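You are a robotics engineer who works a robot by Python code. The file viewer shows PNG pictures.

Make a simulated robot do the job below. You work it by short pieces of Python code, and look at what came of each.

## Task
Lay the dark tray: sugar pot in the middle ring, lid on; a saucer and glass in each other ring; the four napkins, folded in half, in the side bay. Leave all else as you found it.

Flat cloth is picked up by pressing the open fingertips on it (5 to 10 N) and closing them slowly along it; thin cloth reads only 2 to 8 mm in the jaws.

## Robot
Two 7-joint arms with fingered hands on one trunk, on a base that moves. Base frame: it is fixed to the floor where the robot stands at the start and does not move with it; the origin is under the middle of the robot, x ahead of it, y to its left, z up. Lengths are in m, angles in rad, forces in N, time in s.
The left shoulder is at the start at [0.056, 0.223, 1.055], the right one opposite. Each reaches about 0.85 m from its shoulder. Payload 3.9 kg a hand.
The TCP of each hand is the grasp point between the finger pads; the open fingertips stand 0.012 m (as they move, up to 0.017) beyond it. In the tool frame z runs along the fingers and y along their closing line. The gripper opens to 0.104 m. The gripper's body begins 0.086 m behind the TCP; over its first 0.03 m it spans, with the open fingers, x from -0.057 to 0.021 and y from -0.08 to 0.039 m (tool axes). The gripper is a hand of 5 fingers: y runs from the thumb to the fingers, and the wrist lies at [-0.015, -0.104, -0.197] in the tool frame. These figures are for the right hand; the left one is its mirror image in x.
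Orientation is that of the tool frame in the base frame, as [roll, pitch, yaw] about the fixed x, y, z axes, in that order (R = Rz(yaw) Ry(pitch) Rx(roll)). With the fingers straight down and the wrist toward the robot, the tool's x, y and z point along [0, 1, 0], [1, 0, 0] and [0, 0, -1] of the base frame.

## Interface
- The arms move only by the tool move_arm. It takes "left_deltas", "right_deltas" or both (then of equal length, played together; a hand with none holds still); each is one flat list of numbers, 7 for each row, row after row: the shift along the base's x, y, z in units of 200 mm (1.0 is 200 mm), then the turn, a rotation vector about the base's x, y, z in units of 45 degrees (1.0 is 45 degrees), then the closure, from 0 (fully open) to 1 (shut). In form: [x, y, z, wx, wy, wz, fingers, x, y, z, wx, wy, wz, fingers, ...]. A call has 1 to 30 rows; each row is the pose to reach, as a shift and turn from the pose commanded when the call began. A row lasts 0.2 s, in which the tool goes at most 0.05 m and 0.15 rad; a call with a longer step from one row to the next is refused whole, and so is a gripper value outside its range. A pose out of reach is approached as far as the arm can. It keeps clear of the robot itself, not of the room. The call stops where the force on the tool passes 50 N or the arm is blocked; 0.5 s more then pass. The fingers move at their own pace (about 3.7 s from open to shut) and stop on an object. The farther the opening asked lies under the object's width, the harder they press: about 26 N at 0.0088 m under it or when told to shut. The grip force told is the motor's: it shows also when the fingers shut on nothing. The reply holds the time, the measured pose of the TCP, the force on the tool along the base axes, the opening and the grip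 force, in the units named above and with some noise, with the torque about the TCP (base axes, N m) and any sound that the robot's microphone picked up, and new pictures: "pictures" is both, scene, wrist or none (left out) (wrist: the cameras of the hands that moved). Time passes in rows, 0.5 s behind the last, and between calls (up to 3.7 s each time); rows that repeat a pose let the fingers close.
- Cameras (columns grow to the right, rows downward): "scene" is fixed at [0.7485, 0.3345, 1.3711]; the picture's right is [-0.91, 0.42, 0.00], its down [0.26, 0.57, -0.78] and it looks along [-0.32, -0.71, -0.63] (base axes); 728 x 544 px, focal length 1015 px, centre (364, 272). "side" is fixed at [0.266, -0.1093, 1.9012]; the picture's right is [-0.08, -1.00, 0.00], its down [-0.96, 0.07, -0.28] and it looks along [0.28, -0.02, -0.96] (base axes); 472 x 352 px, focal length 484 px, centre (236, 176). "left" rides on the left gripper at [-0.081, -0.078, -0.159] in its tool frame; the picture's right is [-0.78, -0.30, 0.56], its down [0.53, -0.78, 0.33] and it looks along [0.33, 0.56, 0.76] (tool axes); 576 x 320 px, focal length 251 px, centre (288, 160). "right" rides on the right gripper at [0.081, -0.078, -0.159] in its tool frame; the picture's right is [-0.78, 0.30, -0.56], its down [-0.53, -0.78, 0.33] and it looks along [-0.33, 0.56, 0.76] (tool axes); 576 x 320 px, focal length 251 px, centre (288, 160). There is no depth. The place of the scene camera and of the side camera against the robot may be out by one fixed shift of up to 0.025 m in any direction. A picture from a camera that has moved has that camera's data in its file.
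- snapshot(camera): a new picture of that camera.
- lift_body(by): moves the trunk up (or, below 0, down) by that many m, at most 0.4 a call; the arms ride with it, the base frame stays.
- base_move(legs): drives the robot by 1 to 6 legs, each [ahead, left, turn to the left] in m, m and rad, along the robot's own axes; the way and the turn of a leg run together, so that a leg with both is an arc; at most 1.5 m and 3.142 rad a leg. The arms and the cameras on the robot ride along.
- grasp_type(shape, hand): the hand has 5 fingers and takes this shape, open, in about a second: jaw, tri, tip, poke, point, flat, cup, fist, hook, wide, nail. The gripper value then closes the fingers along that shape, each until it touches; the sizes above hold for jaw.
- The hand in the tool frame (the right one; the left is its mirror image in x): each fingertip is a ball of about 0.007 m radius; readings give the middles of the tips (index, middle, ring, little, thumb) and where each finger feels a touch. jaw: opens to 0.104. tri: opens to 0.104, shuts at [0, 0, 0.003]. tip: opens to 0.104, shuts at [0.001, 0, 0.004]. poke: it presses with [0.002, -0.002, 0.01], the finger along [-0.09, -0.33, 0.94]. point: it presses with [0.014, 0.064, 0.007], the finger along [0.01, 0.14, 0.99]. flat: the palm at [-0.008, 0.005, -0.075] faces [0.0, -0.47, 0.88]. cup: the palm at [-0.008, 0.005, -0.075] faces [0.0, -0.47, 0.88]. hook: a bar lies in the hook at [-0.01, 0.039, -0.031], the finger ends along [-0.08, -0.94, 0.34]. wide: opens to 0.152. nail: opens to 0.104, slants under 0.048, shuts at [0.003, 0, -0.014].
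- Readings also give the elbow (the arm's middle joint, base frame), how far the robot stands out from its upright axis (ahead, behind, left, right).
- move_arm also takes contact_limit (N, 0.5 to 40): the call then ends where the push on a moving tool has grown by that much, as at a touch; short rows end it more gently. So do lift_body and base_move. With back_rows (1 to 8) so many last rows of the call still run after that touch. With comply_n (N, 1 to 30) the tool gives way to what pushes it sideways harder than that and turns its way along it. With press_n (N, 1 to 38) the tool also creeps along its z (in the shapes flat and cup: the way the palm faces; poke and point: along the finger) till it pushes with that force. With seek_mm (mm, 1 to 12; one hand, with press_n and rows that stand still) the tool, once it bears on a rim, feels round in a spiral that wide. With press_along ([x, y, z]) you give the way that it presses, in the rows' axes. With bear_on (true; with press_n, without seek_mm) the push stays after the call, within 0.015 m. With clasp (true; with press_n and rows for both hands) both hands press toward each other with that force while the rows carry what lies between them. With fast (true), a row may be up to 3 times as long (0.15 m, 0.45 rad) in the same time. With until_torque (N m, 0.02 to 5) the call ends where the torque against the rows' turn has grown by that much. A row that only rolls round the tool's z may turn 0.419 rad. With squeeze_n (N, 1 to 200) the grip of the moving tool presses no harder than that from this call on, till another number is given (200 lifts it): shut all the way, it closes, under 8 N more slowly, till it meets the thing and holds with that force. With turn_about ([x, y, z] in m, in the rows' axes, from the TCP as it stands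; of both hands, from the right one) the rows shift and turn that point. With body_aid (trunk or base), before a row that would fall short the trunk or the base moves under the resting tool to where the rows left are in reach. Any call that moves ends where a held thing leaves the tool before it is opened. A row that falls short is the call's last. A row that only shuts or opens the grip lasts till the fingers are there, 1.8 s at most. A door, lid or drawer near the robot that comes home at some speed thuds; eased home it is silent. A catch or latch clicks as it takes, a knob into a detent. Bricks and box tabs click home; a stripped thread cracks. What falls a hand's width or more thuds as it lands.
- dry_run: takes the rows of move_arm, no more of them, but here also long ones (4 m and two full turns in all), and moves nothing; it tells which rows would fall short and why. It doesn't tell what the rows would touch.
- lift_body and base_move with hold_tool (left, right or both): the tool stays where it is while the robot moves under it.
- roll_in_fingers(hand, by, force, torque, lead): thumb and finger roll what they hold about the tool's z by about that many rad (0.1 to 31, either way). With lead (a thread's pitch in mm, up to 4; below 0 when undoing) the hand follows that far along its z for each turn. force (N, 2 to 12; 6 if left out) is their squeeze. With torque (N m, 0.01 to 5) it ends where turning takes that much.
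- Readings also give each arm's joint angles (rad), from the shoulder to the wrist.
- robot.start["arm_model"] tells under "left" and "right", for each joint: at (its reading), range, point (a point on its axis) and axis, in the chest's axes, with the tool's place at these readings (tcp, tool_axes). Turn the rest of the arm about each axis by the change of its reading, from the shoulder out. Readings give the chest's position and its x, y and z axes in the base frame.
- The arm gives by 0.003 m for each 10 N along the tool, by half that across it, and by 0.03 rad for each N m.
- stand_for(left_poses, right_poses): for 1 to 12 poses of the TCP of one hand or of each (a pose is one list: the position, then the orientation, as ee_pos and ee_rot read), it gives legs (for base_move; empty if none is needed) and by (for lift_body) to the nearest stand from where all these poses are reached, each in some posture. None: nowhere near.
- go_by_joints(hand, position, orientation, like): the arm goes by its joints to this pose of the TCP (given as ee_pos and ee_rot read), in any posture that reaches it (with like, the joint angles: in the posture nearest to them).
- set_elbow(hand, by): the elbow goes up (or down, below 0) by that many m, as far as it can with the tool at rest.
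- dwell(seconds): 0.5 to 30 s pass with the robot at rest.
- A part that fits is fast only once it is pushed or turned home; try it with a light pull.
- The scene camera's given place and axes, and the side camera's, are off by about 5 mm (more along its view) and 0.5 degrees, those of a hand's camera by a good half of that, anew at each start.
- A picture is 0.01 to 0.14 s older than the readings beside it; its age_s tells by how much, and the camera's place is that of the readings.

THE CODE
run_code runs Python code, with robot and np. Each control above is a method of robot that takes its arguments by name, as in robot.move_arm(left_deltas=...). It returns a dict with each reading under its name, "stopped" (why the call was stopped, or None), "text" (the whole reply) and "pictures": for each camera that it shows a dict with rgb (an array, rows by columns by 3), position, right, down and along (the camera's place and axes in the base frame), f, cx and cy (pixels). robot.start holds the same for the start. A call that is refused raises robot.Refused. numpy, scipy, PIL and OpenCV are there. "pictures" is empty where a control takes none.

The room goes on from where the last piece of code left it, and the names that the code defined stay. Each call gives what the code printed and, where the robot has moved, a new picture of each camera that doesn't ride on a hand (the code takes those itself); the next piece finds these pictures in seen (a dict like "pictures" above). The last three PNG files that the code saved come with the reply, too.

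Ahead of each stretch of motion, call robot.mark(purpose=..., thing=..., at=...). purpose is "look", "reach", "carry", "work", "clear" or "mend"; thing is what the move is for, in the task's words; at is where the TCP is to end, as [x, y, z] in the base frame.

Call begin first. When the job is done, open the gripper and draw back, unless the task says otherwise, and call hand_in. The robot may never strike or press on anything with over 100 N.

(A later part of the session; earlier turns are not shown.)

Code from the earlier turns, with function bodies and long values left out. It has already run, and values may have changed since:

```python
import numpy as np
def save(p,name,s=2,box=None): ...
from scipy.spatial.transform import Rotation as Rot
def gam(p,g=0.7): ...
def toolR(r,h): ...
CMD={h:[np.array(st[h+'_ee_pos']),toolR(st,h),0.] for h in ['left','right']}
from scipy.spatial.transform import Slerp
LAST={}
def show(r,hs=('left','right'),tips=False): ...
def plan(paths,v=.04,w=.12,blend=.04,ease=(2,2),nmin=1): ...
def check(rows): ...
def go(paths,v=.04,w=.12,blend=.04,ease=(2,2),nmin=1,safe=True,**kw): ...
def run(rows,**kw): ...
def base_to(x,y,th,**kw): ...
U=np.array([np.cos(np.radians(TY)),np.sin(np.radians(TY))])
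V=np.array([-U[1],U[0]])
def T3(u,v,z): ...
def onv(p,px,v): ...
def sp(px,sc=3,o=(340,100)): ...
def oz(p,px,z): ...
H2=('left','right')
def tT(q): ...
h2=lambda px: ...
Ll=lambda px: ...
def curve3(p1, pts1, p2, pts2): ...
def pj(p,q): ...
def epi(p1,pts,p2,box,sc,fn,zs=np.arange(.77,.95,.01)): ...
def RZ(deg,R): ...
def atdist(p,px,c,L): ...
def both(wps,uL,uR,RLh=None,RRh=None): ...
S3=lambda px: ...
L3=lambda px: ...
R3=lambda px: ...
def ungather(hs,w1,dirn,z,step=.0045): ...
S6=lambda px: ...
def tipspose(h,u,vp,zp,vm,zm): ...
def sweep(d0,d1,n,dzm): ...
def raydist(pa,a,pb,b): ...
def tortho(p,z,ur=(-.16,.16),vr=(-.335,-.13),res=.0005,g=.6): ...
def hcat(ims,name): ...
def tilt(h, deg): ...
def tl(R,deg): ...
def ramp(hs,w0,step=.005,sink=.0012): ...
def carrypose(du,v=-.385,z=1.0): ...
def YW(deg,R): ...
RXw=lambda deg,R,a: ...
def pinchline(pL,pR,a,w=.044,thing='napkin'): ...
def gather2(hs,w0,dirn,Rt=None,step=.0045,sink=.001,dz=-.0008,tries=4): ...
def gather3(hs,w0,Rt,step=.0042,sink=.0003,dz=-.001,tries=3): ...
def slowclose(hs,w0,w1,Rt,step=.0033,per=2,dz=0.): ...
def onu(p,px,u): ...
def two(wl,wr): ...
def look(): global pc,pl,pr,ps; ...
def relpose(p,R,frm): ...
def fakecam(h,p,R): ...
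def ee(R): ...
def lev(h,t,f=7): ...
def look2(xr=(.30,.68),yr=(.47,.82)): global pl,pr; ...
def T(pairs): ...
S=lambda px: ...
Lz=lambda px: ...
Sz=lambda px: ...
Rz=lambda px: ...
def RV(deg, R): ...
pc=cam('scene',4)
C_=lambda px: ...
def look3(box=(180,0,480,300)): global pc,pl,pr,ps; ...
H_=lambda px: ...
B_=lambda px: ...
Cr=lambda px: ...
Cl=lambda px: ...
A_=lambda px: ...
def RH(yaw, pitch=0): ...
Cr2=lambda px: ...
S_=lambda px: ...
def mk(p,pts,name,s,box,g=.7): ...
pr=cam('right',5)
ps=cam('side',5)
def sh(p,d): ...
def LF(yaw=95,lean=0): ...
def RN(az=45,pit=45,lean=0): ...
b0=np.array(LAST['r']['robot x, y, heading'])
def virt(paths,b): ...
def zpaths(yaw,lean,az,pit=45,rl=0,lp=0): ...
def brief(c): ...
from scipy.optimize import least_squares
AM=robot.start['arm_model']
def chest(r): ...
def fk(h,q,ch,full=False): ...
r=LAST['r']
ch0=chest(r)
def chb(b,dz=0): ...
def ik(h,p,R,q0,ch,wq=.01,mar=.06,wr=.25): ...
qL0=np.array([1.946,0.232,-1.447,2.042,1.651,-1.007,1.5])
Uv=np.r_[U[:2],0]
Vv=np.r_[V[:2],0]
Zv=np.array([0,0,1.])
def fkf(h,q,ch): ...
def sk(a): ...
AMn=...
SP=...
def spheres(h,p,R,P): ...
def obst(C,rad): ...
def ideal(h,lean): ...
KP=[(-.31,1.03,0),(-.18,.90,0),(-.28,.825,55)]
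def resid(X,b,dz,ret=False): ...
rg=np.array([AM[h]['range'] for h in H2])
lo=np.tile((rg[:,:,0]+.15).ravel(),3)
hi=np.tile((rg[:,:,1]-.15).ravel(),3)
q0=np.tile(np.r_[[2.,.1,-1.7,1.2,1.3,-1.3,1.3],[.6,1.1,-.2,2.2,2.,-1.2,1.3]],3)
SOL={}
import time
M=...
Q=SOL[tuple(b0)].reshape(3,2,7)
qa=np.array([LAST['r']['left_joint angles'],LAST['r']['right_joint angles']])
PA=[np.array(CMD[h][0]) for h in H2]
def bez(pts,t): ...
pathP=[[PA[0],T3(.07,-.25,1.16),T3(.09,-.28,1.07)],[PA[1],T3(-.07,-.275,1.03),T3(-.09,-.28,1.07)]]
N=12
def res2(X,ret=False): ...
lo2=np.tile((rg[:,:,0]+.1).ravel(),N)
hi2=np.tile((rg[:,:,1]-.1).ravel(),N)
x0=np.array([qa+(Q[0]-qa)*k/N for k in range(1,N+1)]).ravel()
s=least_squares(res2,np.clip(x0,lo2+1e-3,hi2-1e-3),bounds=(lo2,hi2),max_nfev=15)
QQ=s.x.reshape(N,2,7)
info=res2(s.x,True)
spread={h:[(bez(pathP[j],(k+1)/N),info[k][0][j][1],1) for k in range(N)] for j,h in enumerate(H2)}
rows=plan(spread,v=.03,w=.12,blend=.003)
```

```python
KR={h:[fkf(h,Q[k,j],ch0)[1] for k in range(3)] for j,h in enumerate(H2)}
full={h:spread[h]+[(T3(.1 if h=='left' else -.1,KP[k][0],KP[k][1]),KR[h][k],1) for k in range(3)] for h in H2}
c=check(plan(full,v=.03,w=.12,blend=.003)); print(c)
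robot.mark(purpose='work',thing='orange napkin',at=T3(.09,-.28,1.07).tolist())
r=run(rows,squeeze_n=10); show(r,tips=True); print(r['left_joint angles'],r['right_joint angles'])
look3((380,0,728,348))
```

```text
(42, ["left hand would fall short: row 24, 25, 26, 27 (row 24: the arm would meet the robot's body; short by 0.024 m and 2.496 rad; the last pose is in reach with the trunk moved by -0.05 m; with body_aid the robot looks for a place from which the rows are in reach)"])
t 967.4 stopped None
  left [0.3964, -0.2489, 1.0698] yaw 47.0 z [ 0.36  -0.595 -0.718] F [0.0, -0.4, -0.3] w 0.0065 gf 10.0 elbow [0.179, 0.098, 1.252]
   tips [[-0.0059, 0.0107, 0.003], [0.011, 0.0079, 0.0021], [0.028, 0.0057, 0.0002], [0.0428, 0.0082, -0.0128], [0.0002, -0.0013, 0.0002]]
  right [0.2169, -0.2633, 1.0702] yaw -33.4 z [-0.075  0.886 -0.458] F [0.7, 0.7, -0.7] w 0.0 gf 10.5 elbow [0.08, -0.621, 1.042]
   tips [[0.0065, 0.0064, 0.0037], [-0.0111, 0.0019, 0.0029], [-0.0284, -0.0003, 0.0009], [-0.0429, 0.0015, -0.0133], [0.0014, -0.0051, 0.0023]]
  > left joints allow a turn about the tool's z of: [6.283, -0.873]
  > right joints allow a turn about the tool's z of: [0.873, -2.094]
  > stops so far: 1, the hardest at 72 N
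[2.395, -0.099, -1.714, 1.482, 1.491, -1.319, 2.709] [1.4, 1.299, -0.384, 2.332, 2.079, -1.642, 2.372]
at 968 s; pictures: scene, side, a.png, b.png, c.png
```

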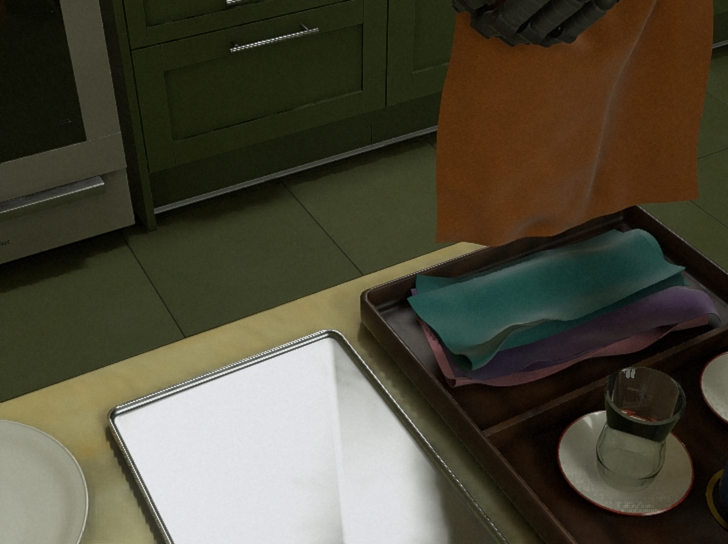

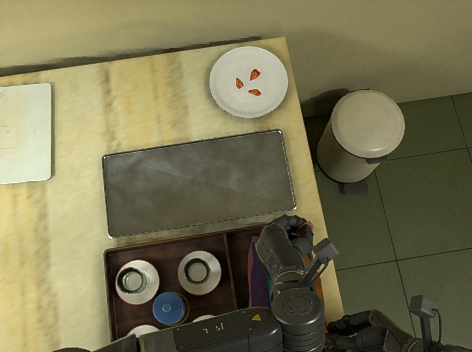

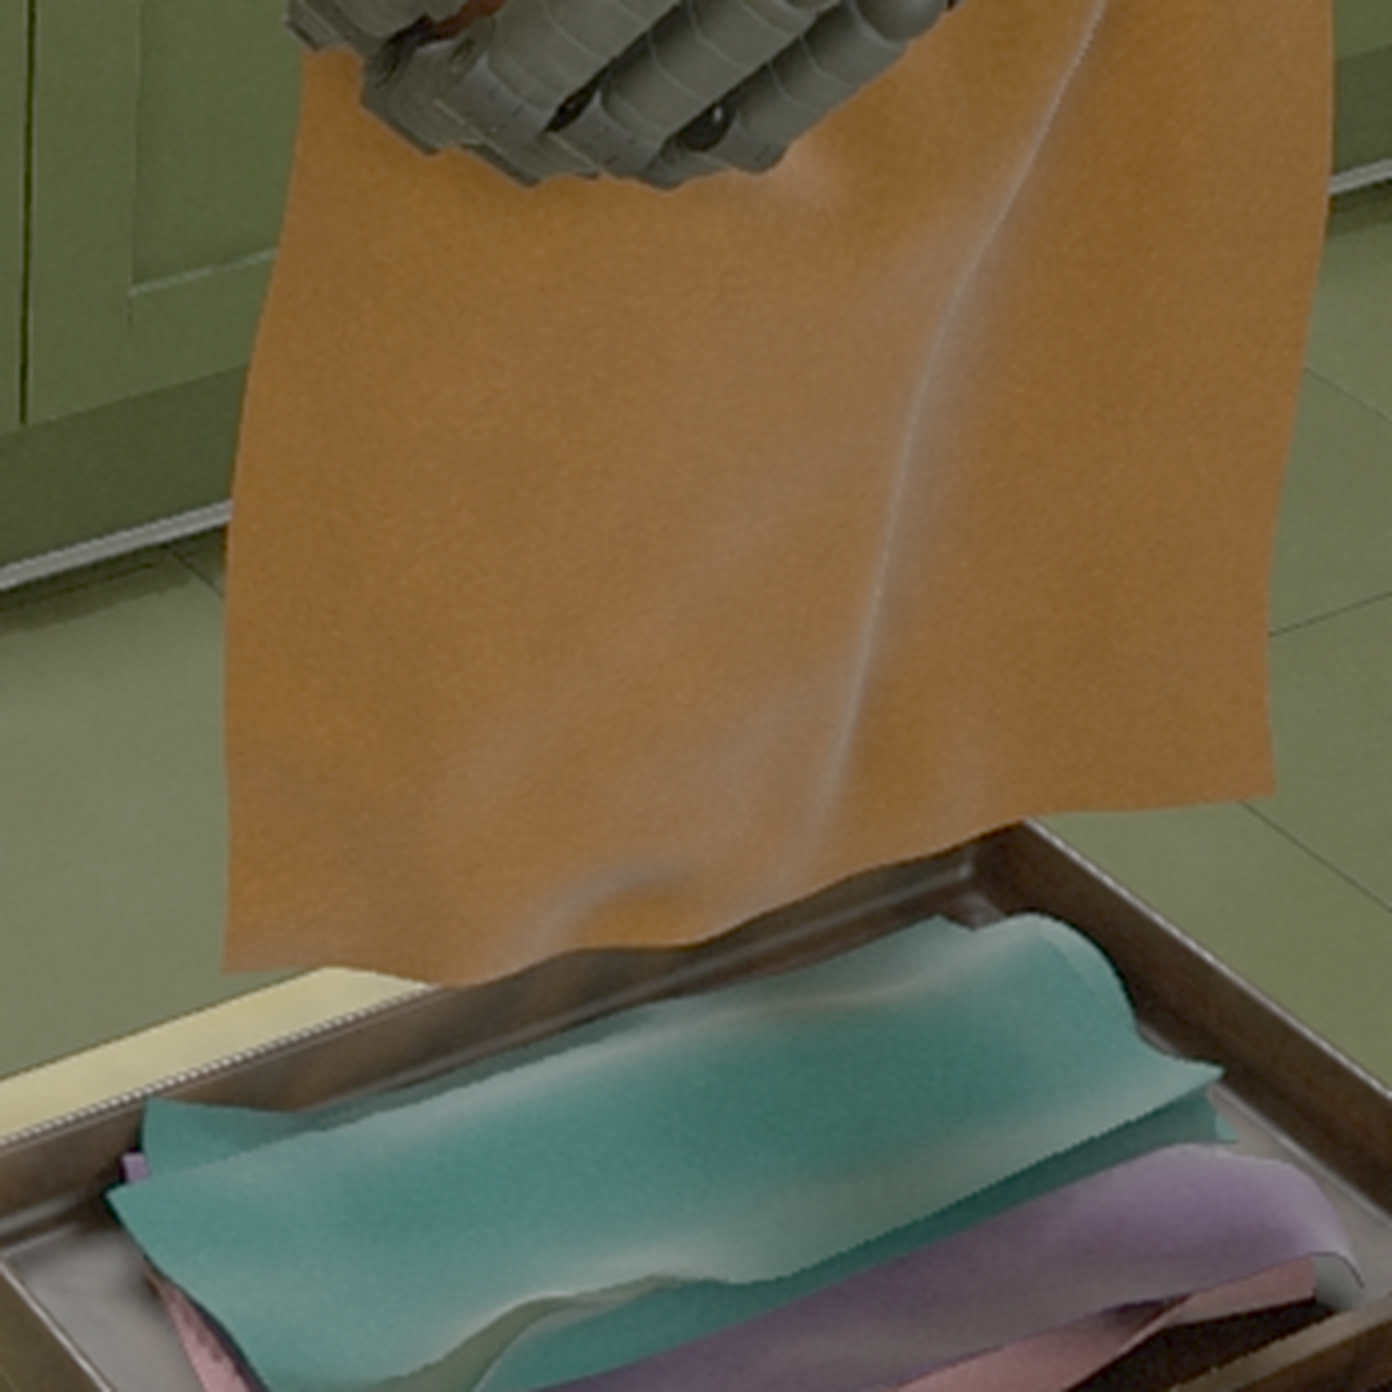

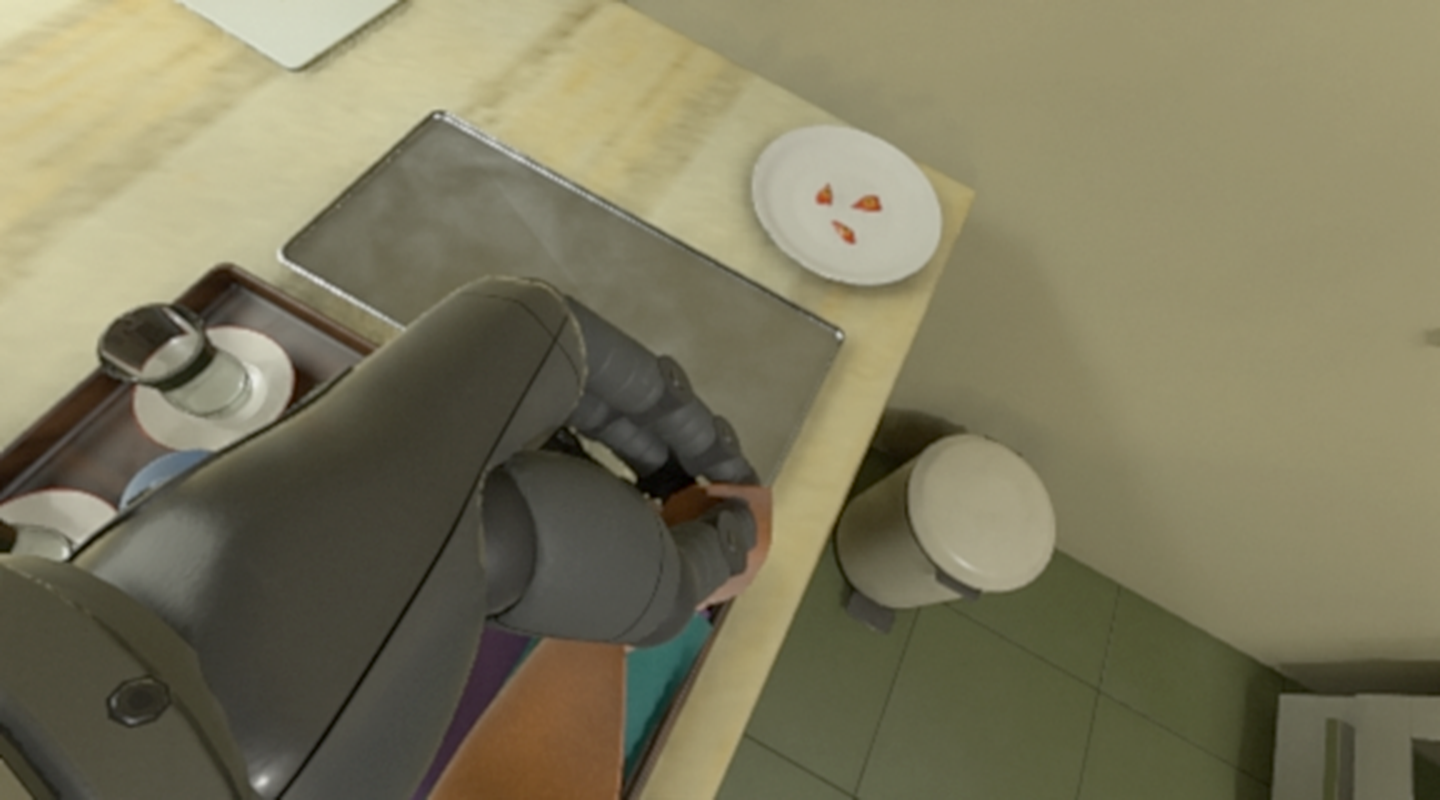

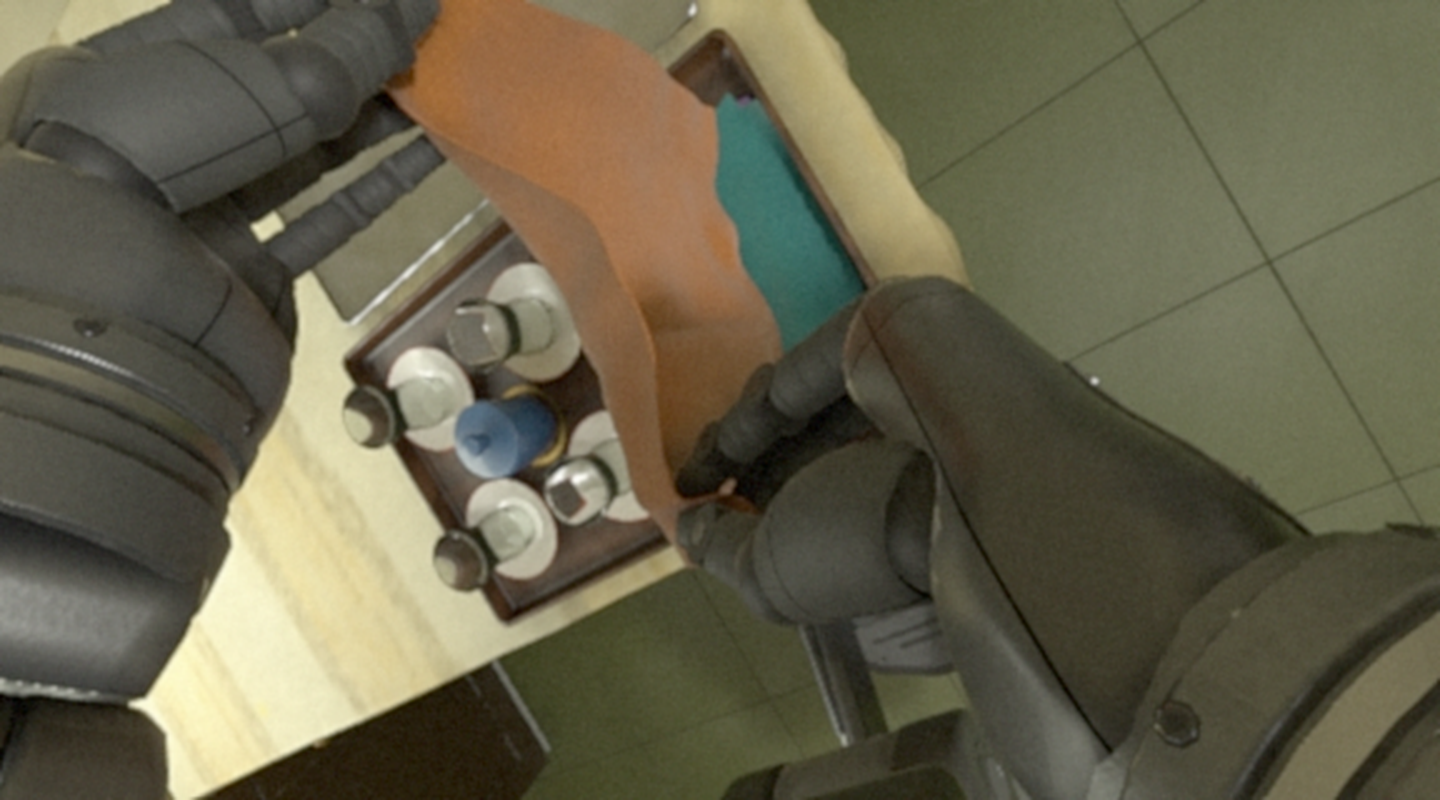

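```python
look3((380,0,728,348))
A_=lambda px: sp(px,4,(380,0))
for n,px in (('far',(225,970)),('mid1',(460,985)),('mid2',(700,943)),('mid3',(1030,818)),('near',(1277,795))):
    print(n,[onv(pc,A_(px),v).tolist() for v in (-.30,-.28,-.26)])
save(gam(pr,.7),'c.png',6,(140,0,340,160)); save(gam(ps,.7),'b.png',8,(230,190,380,352))
for px in ((630,42),(712,108),(665,68)): print(px,T([(pc,A_((225,970))),(pr,H_(px))]))
```

```text
far [[0.0946, -0.3, 0.843], [0.1082, -0.28, 0.8612], [0.1217, -0.26, 0.8794]]
mid1 [[0.0314, -0.3, 0.8159], [0.0471, -0.28, 0.835], [0.0629, -0.26, 0.8542]]
mid2 [[-0.037, -0.3, 0.8031], [-0.0189, -0.28, 0.8227], [-0.0008, -0.26, 0.8423]]
mid3 [[-0.1351, -0.3, 0.8055], [-0.1135, -0.28, 0.825], [-0.092, -0.26, 0.8445]]
near [[-0.22, -0.3, 0.7841], [-0.1955, -0.28, 0.8044], [-0.171, -0.26, 0.8246]]
(630, 42) (array([ 0.128, -0.278,  0.876]), array([0.0159, 0.0159]))
(712, 108) (array([ 0.094, -0.302,  0.841]), array([0.0008, 0.0008]))
(665, 68) (array([ 0.114, -0.288,  0.862]), array([0.0103, 0.0103]))
at 968 s; pictures: a.png, c.png, b.png
```

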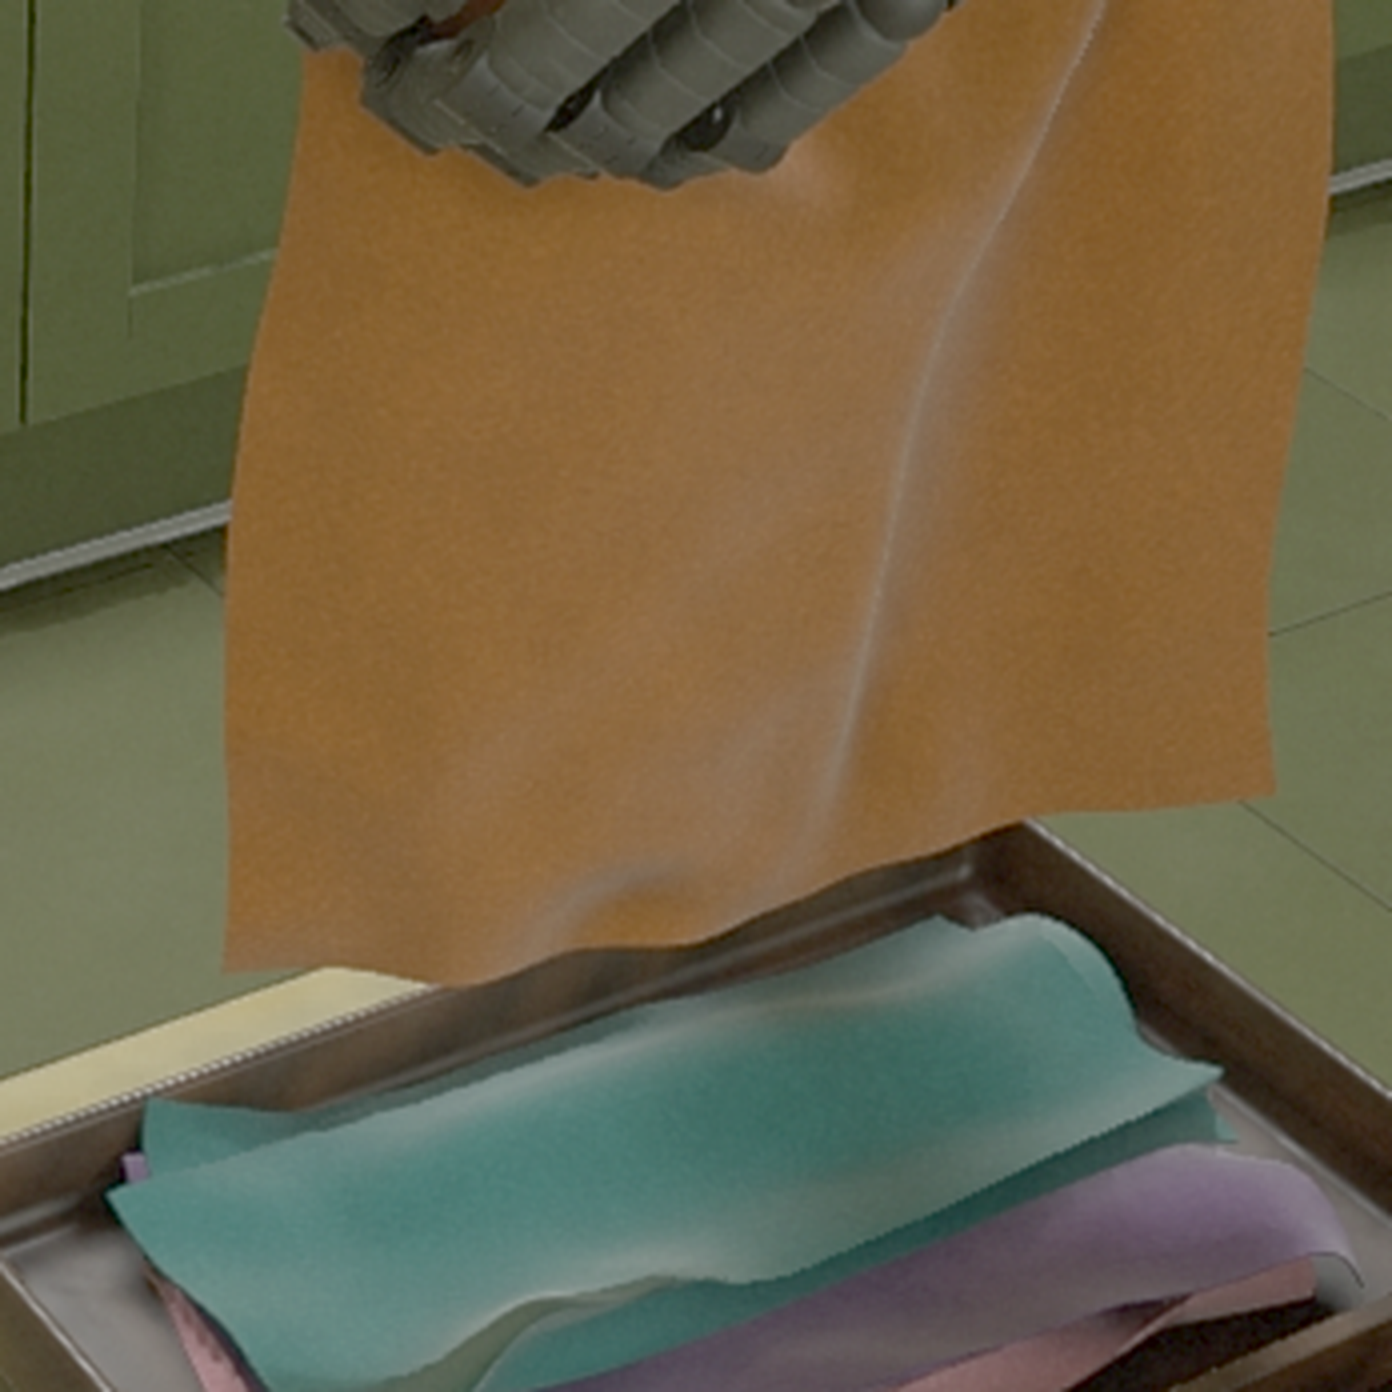

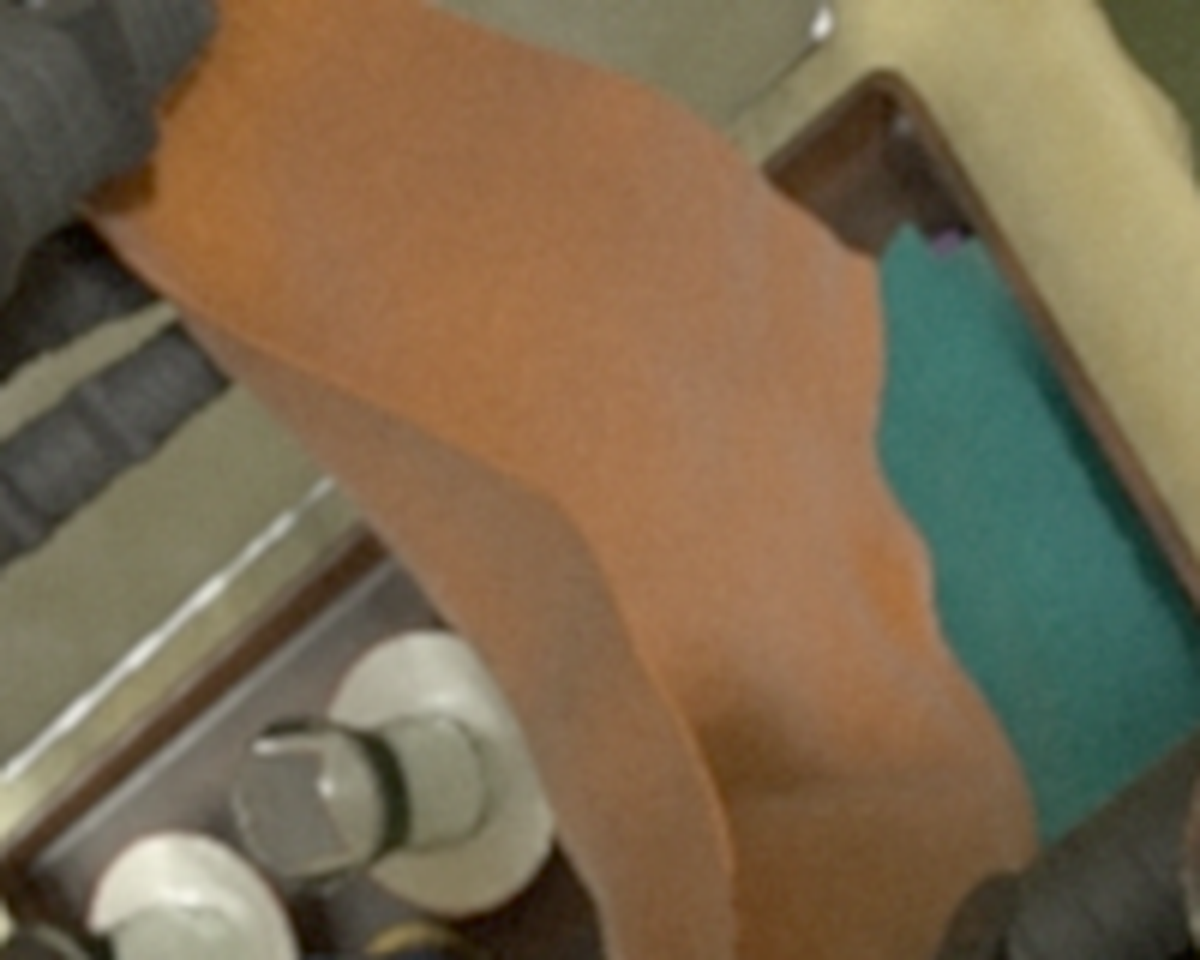

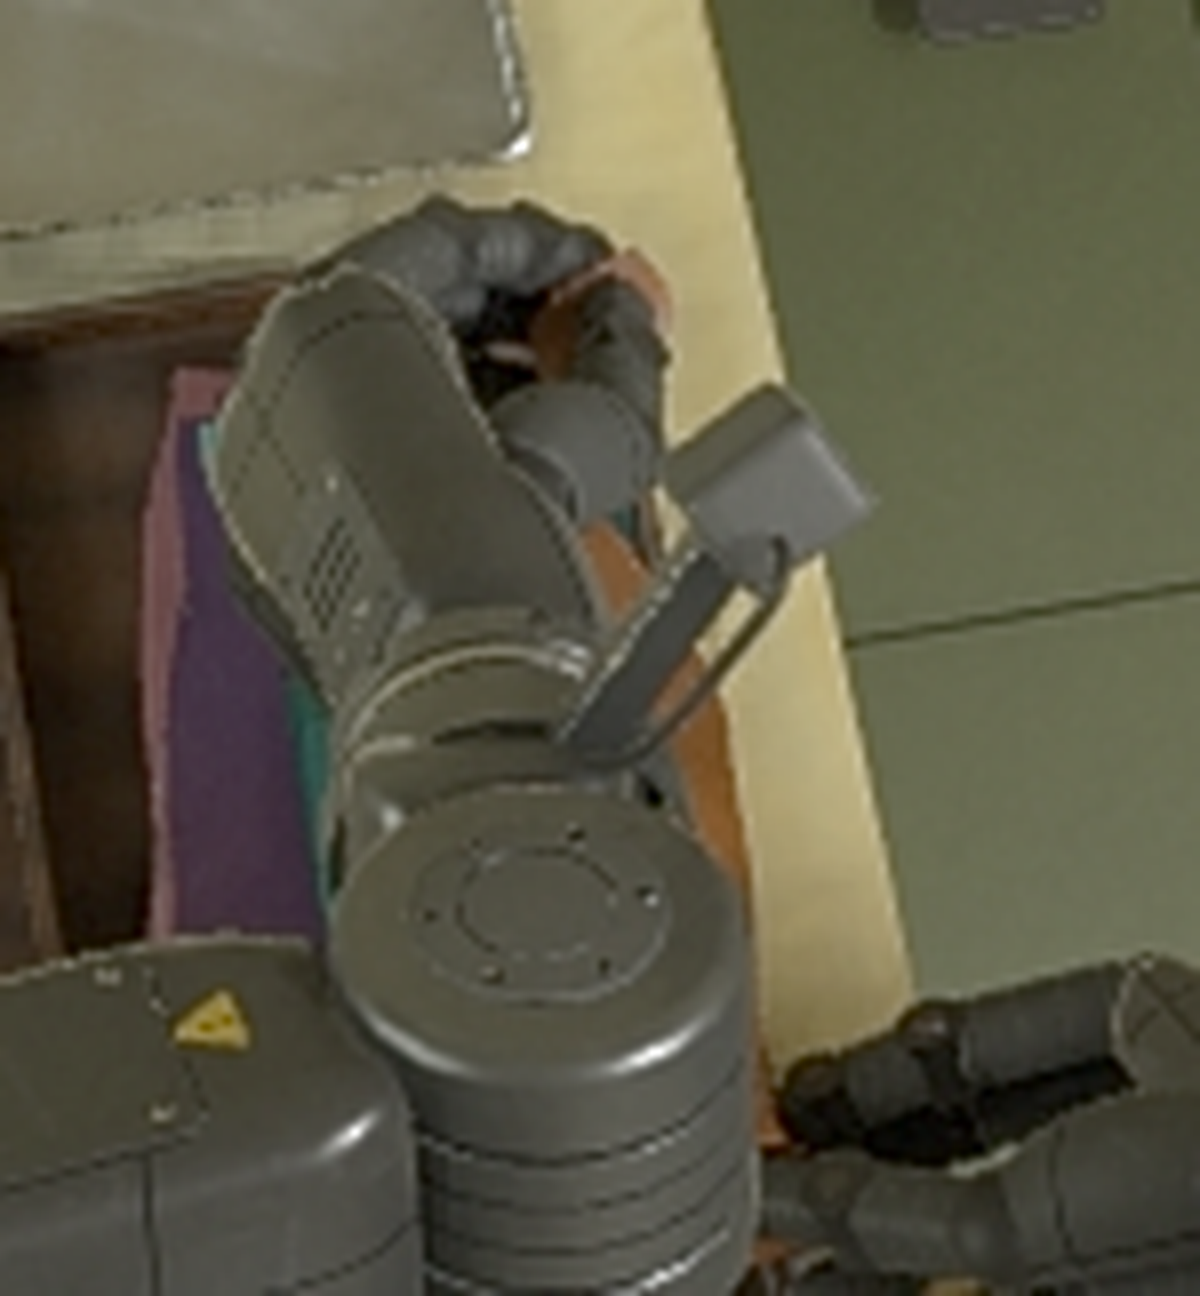

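```python
RL0,RR0=CMD['left'][1].copy(),CMD['right'][1].copy()
def mix(A,B,t): return Slerp([0,1],Rot.from_matrix([A,B]))(t).as_matrix()
def zf(RLs,RRs,uL=.11,uR=-.088):
    wl=[(-.30,1.04),(-.27,1.005),(-.178,.905),(-.235,.88),(-.287,.82)]; wr=[(-.335,1.04),(-.30,1.005),(-.19,.905),(-.24,.88),(-.29,.82)]
    return {'left':[(T3(uL,*w),R,1) for w,R in zip(wl,RLs)],'right':[(T3(uR,*w),R,1) for w,R in zip(wr,RRs)]}
RL2=KR['left'][2]; RR2=KR['right'][2]
print(brief(check(plan(zf([RL0]*5,[RR0]*5),v=.02,blend=.01))))
print(brief(check(plan(zf([RL0]*3+[mix(RL0,RL2,.5),RL2],[RR0]*5),v=.02,blend=.01))))
print(brief(check(plan(zf([RL0,RL0,mix(RL0,RL2,.5),RL2,RL2],[RR0]*5),v=.02,blend=.01))))
print((M@RL0).round(2),(M@RR0).round(2))
```

```text
(22, ['right hand would fall short: row 10..21 (row 10: joint 4 at its end (1 is at the shoulder); short by 0.018 m and 0.0 rad; another '])
(22, ['right hand would fall short: row 10..21 (row 10: joint 4 at its end (1 is at the shoulder); short by 0.018 m and 0.0 rad; another '])
(22, ['right hand would fall short: row 10..21 (row 10: joint 4 at its end (1 is at the shoulder); short by 0.018 m and 0.0 rad; another '])
[[-0.63  0.71  0.31]
 [ 0.43  0.65 -0.62]
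 [-0.65 -0.26 -0.72]] [[ 0.87  0.5  -0.  ]
 [ 0.24 -0.4   0.88]
 [ 0.44 -0.77 -0.47]]
at 968 s; pictures: scene, side
```

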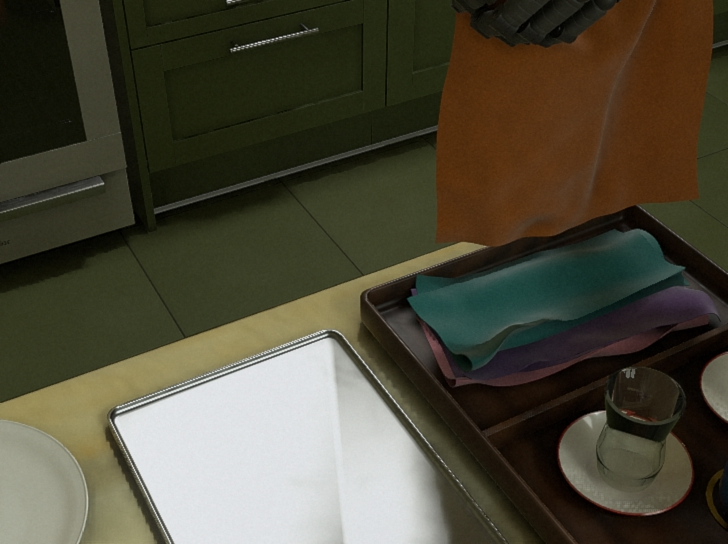

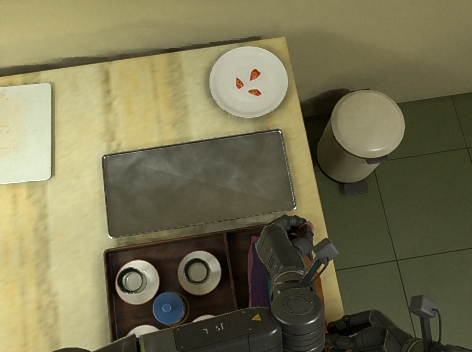

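```python
def clear(rows,b):
    ch=chb(b); q={h:np.array(LAST['r'][h+'_joint angles']) for h in H2}; out=[]
    for i in range(0,len(rows['left']),2):
        SS=[]; o=[]
        for h in H2:
            p,R,g=rows[h][i]; q[h],e,er=ik(h,p,R,q[h],ch,wq=.003); p_,R_,P=fkf(h,q[h],ch); C,rad=spheres(h,p_,R_,P); SS.append((C,rad)); d,d2=obst(C,rad); o+=[d.min(),d2.min(),e]
        D=np.linalg.norm(SS[0][0][:,None]-SS[1][0][None],axis=2)-SS[0][1][:,None]-SS[1][1][None]
        out.append(np.round([D.min()]+o,3).tolist())
    return out
RRf=mix(RR0,RN(90,90),0)  # unchanged
for b in ((-.18,-.10,.09),(-.20,-.12,.09),(-.19,-.094,.0)):
    pth=zf([RL0,RL0,mix(RL0,RL2,.4),mix(RL0,RL2,.8),RL2],[RR0]*3+[mix(RR0,RR2,.3),mix(RR0,RR2,.5)])
    print(b,brief(check(plan(virt(pth,b),v=.02,blend=.01))))
for o in clear(plan(pth,v=.02,blend=.01),(-.19,-.10,.09)): print(o)
```

```text
(-0.18, -0.1, 0.09) (23, ['every row is in reach'])
(-0.2, -0.12, 0.09) (24, ['every row is in reach'])
(-0.19, -0.094, 0.0) (24, ['every row is in reach'])
[0.065, 0.22, 0.241, 0.0, 0.264, 0.238, 0.0]
[0.081, 0.21, 0.219, 0.0, 0.274, 0.223, 0.0]
[0.107, 0.176, 0.191, 0.0, 0.265, 0.198, 0.0]
[0.101, 0.141, 0.165, 0.0, 0.227, 0.171, 0.0]
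[0.093, 0.107, 0.139, 0.0, 0.189, 0.145, 0.0]
[0.085, 0.073, 0.114, 0.0, 0.151, 0.119, 0.0]
[0.076, 0.04, 0.089, 0.0, 0.113, 0.093, 0.0]
[0.039, 0.045, 0.072, 0.0, 0.101, 0.069, 0.0]
[0.037, 0.067, 0.055, 0.0, 0.128, 0.053, 0.0]
[0.038, 0.078, 0.029, 0.0, 0.151, 0.026, 0.0]
[0.039, 0.095, 0.007, 0.0, 0.172, 0.002, 0.0]
at 968 s; pictures: scene, side
```

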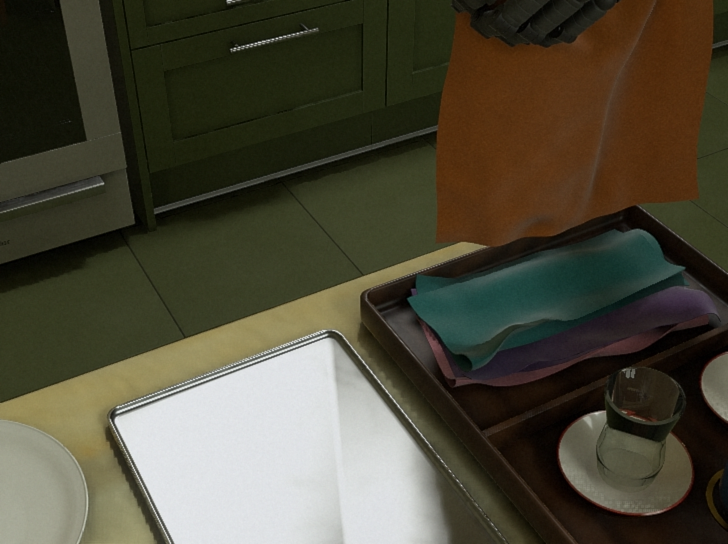

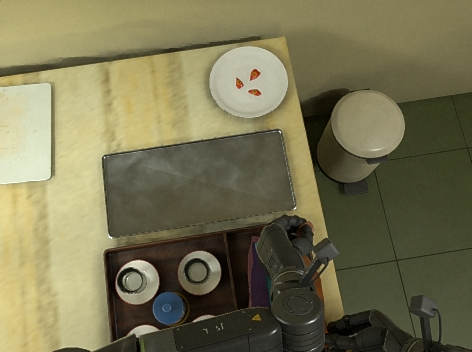

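```python
robot.mark(purpose='carry',thing='orange napkin',at=T3(.112,-.30,1.045).tolist())
r=base_to(-.188,-.10,.09,hold_tool='both'); show(r)
b0=np.array(r['robot x, y, heading']); ch0=chest(r)
r=go({'left':[(T3(.112,-.30,1.045),RL0,1)],'right':[(T3(-.083,-.33,1.045),RR0,1)]},v=.015)
show(r,tips=True); print(r['left_joint angles'],r['right_joint angles'])
look3((380,0,728,348))
```

```text
base [-0.1884, -0.1018, 0.085] None
t 970.2 stopped None
  left [0.3968, -0.2493, 1.0705] yaw 46.8 z [ 0.36  -0.596 -0.718] F [0.1, -0.3, -0.5] w 0.0065 gf 10.5 elbow [0.127, 0.082, 1.225]
  right [0.2169, -0.264, 1.07] yaw -33.4 z [-0.075  0.886 -0.458] F [0.6, 0.5, -0.9] w 0.0 gf 9.9 elbow [0.059, -0.6, 1.029]
  > stops so far: 1, the hardest at 72 N
t 972.5 stopped None
  left [0.4206, -0.2671, 1.0455] yaw 46.8 z [ 0.359 -0.597 -0.718] F [0.1, -0.2, -0.4] w 0.0065 gf 10.1 elbow [0.149, 0.062, 1.173]
   tips [[-0.0059, 0.0107, 0.003], [0.011, 0.0079, 0.0021], [0.028, 0.0057, 0.0002], [0.0428, 0.0082, -0.0128], [0.0002, -0.0013, 0.0002]]
  right [0.2287, -0.3123, 1.045] yaw -34.2 z [-0.077  0.878 -0.472] F [0.5, 0.9, -0.9] w 0.0 gf 10.5 elbow [0.009, -0.626, 1.029]
   tips [[0.0065, 0.0064, 0.0037], [-0.0107, 0.0011, 0.004], [-0.0284, -0.0003, 0.0009], [-0.0429, 0.0015, -0.0133], [0.0014, -0.0051, 0.0023]]
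  > left joints allow a turn about the tool's z of: [3.142, -0.349]
  > right joints allow a turn about the tool's z of: [1.222, -1.396]
  > stops so far: 1, the hardest at 72 N
[2.103, -0.202, -1.587, 1.096, 1.239, -1.349, 2.433] [1.267, 1.292, -0.452, 2.094, 1.916, -1.635, 2.065]
at 973 s; pictures: scene, side, a.png, b.png, c.png
```

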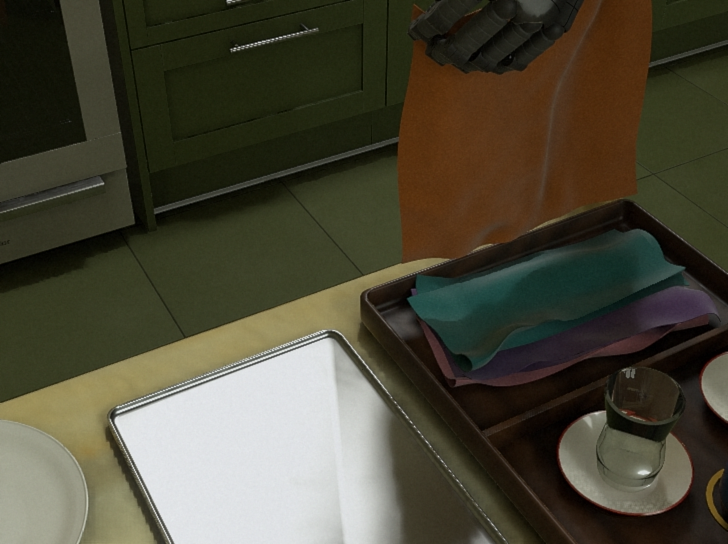

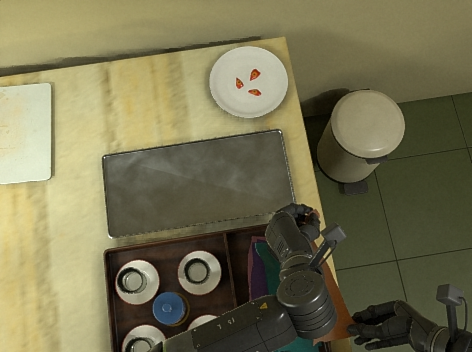

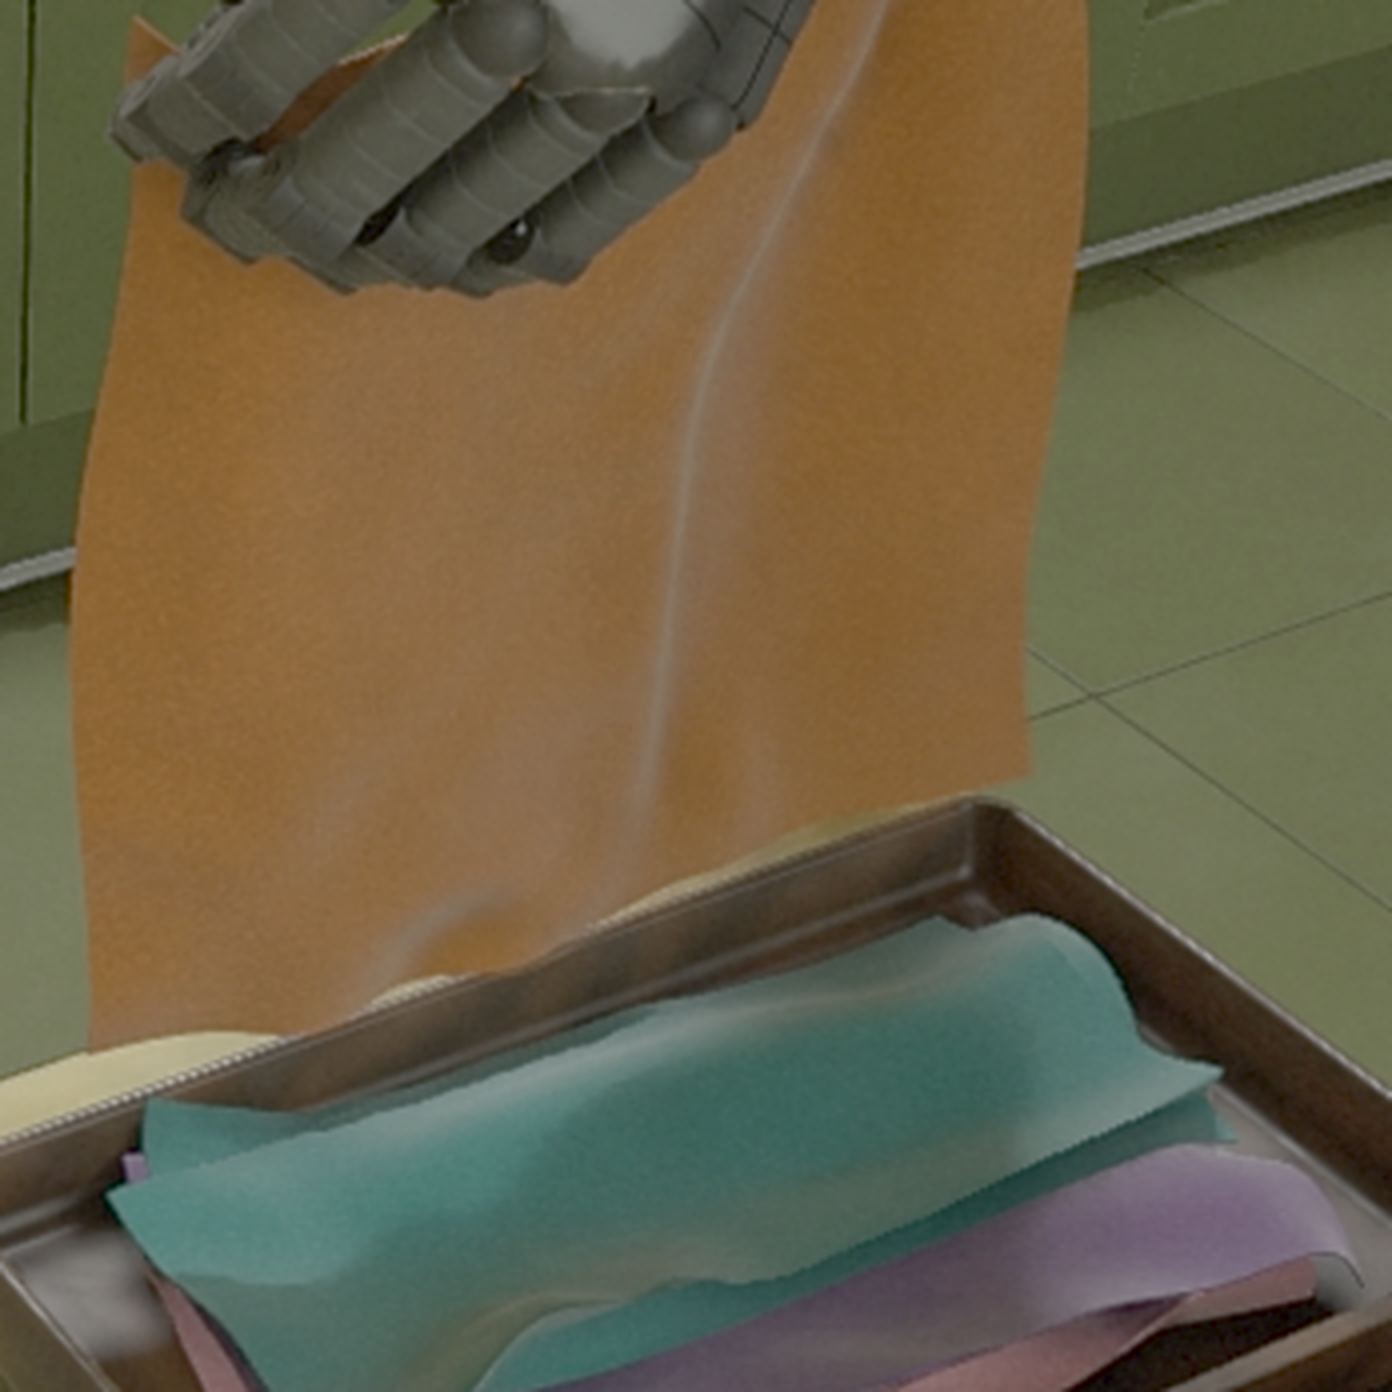

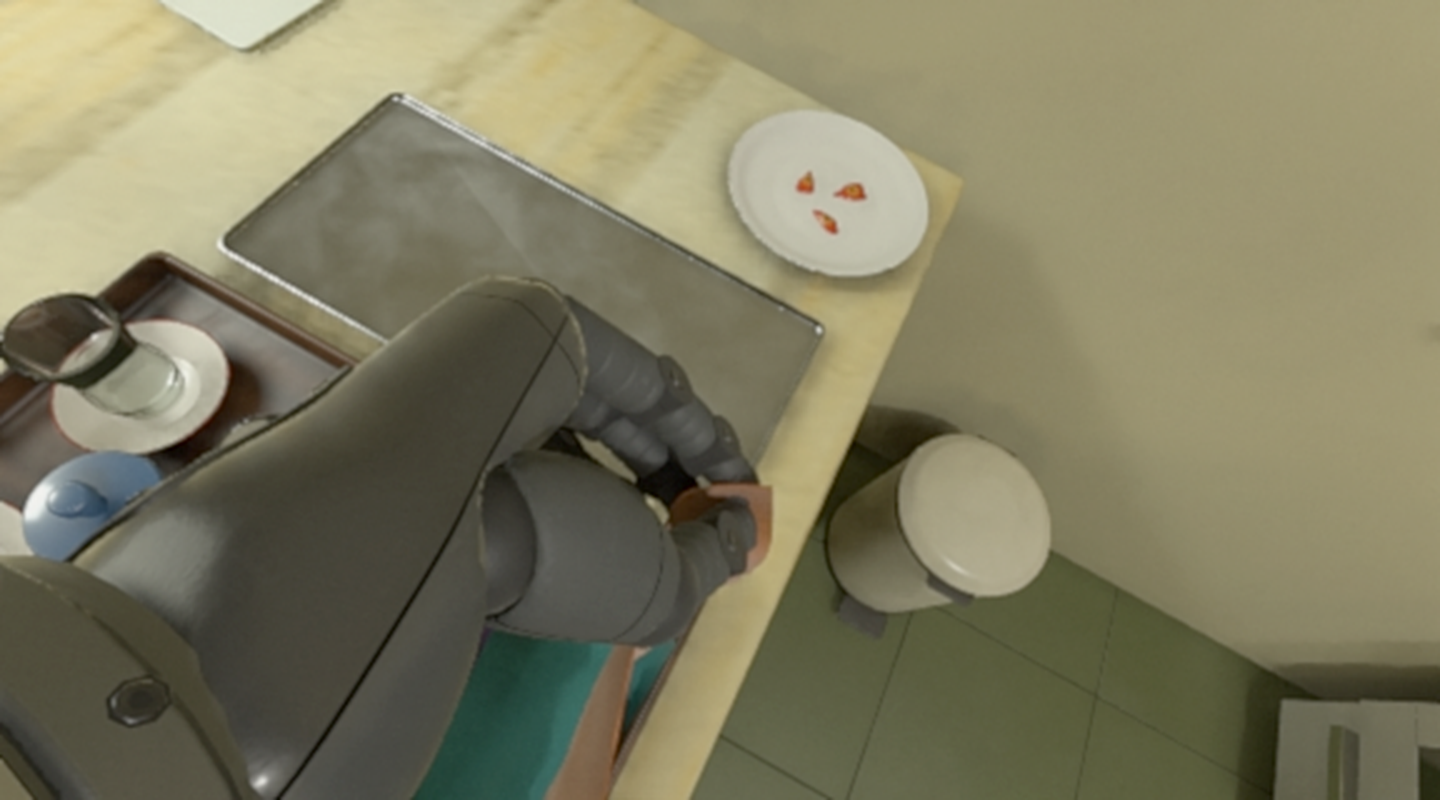

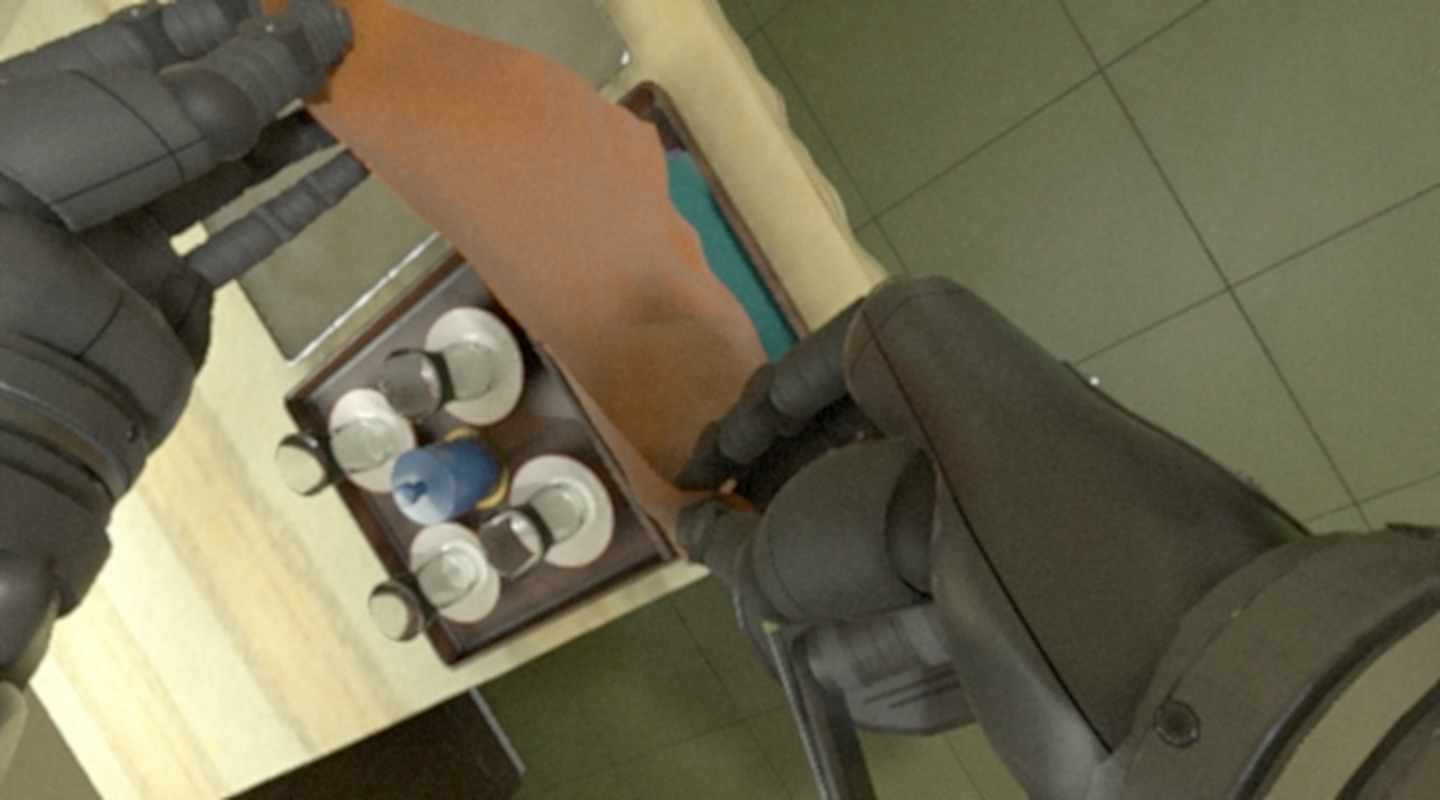

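```python
print(T([(pc,A_((90,1053))),(pr,H_((655,125)))]))
for n,px in (('m1',(320,1030)),('m2',(520,970)),('m3',(800,828)),('near',(1032,775))):
    print(n,[tT(oz(pc,A_(px),z)).round(3).tolist() for z in (.81,.82,.83)])
# profile of the teal top from the two fixed cameras' earlier outlines is ~0.785-0.795
```

```text
(array([ 0.116, -0.32 ,  0.815]), array([0.0005, 0.0005]))
m1 [[0.063, -0.307, 0.81], [0.071, -0.297, 0.82], [0.078, -0.286, 0.83]]
m2 [[0.011, -0.304, 0.81], [0.02, -0.294, 0.82], [0.028, -0.284, 0.83]]
m3 [[-0.079, -0.318, 0.81], [-0.069, -0.308, 0.82], [-0.059, -0.297, 0.83]]
near [[-0.143, -0.309, 0.81], [-0.131, -0.299, 0.82], [-0.12, -0.288, 0.83]]
at 973 s; pictures: none, as the robot has not moved
```

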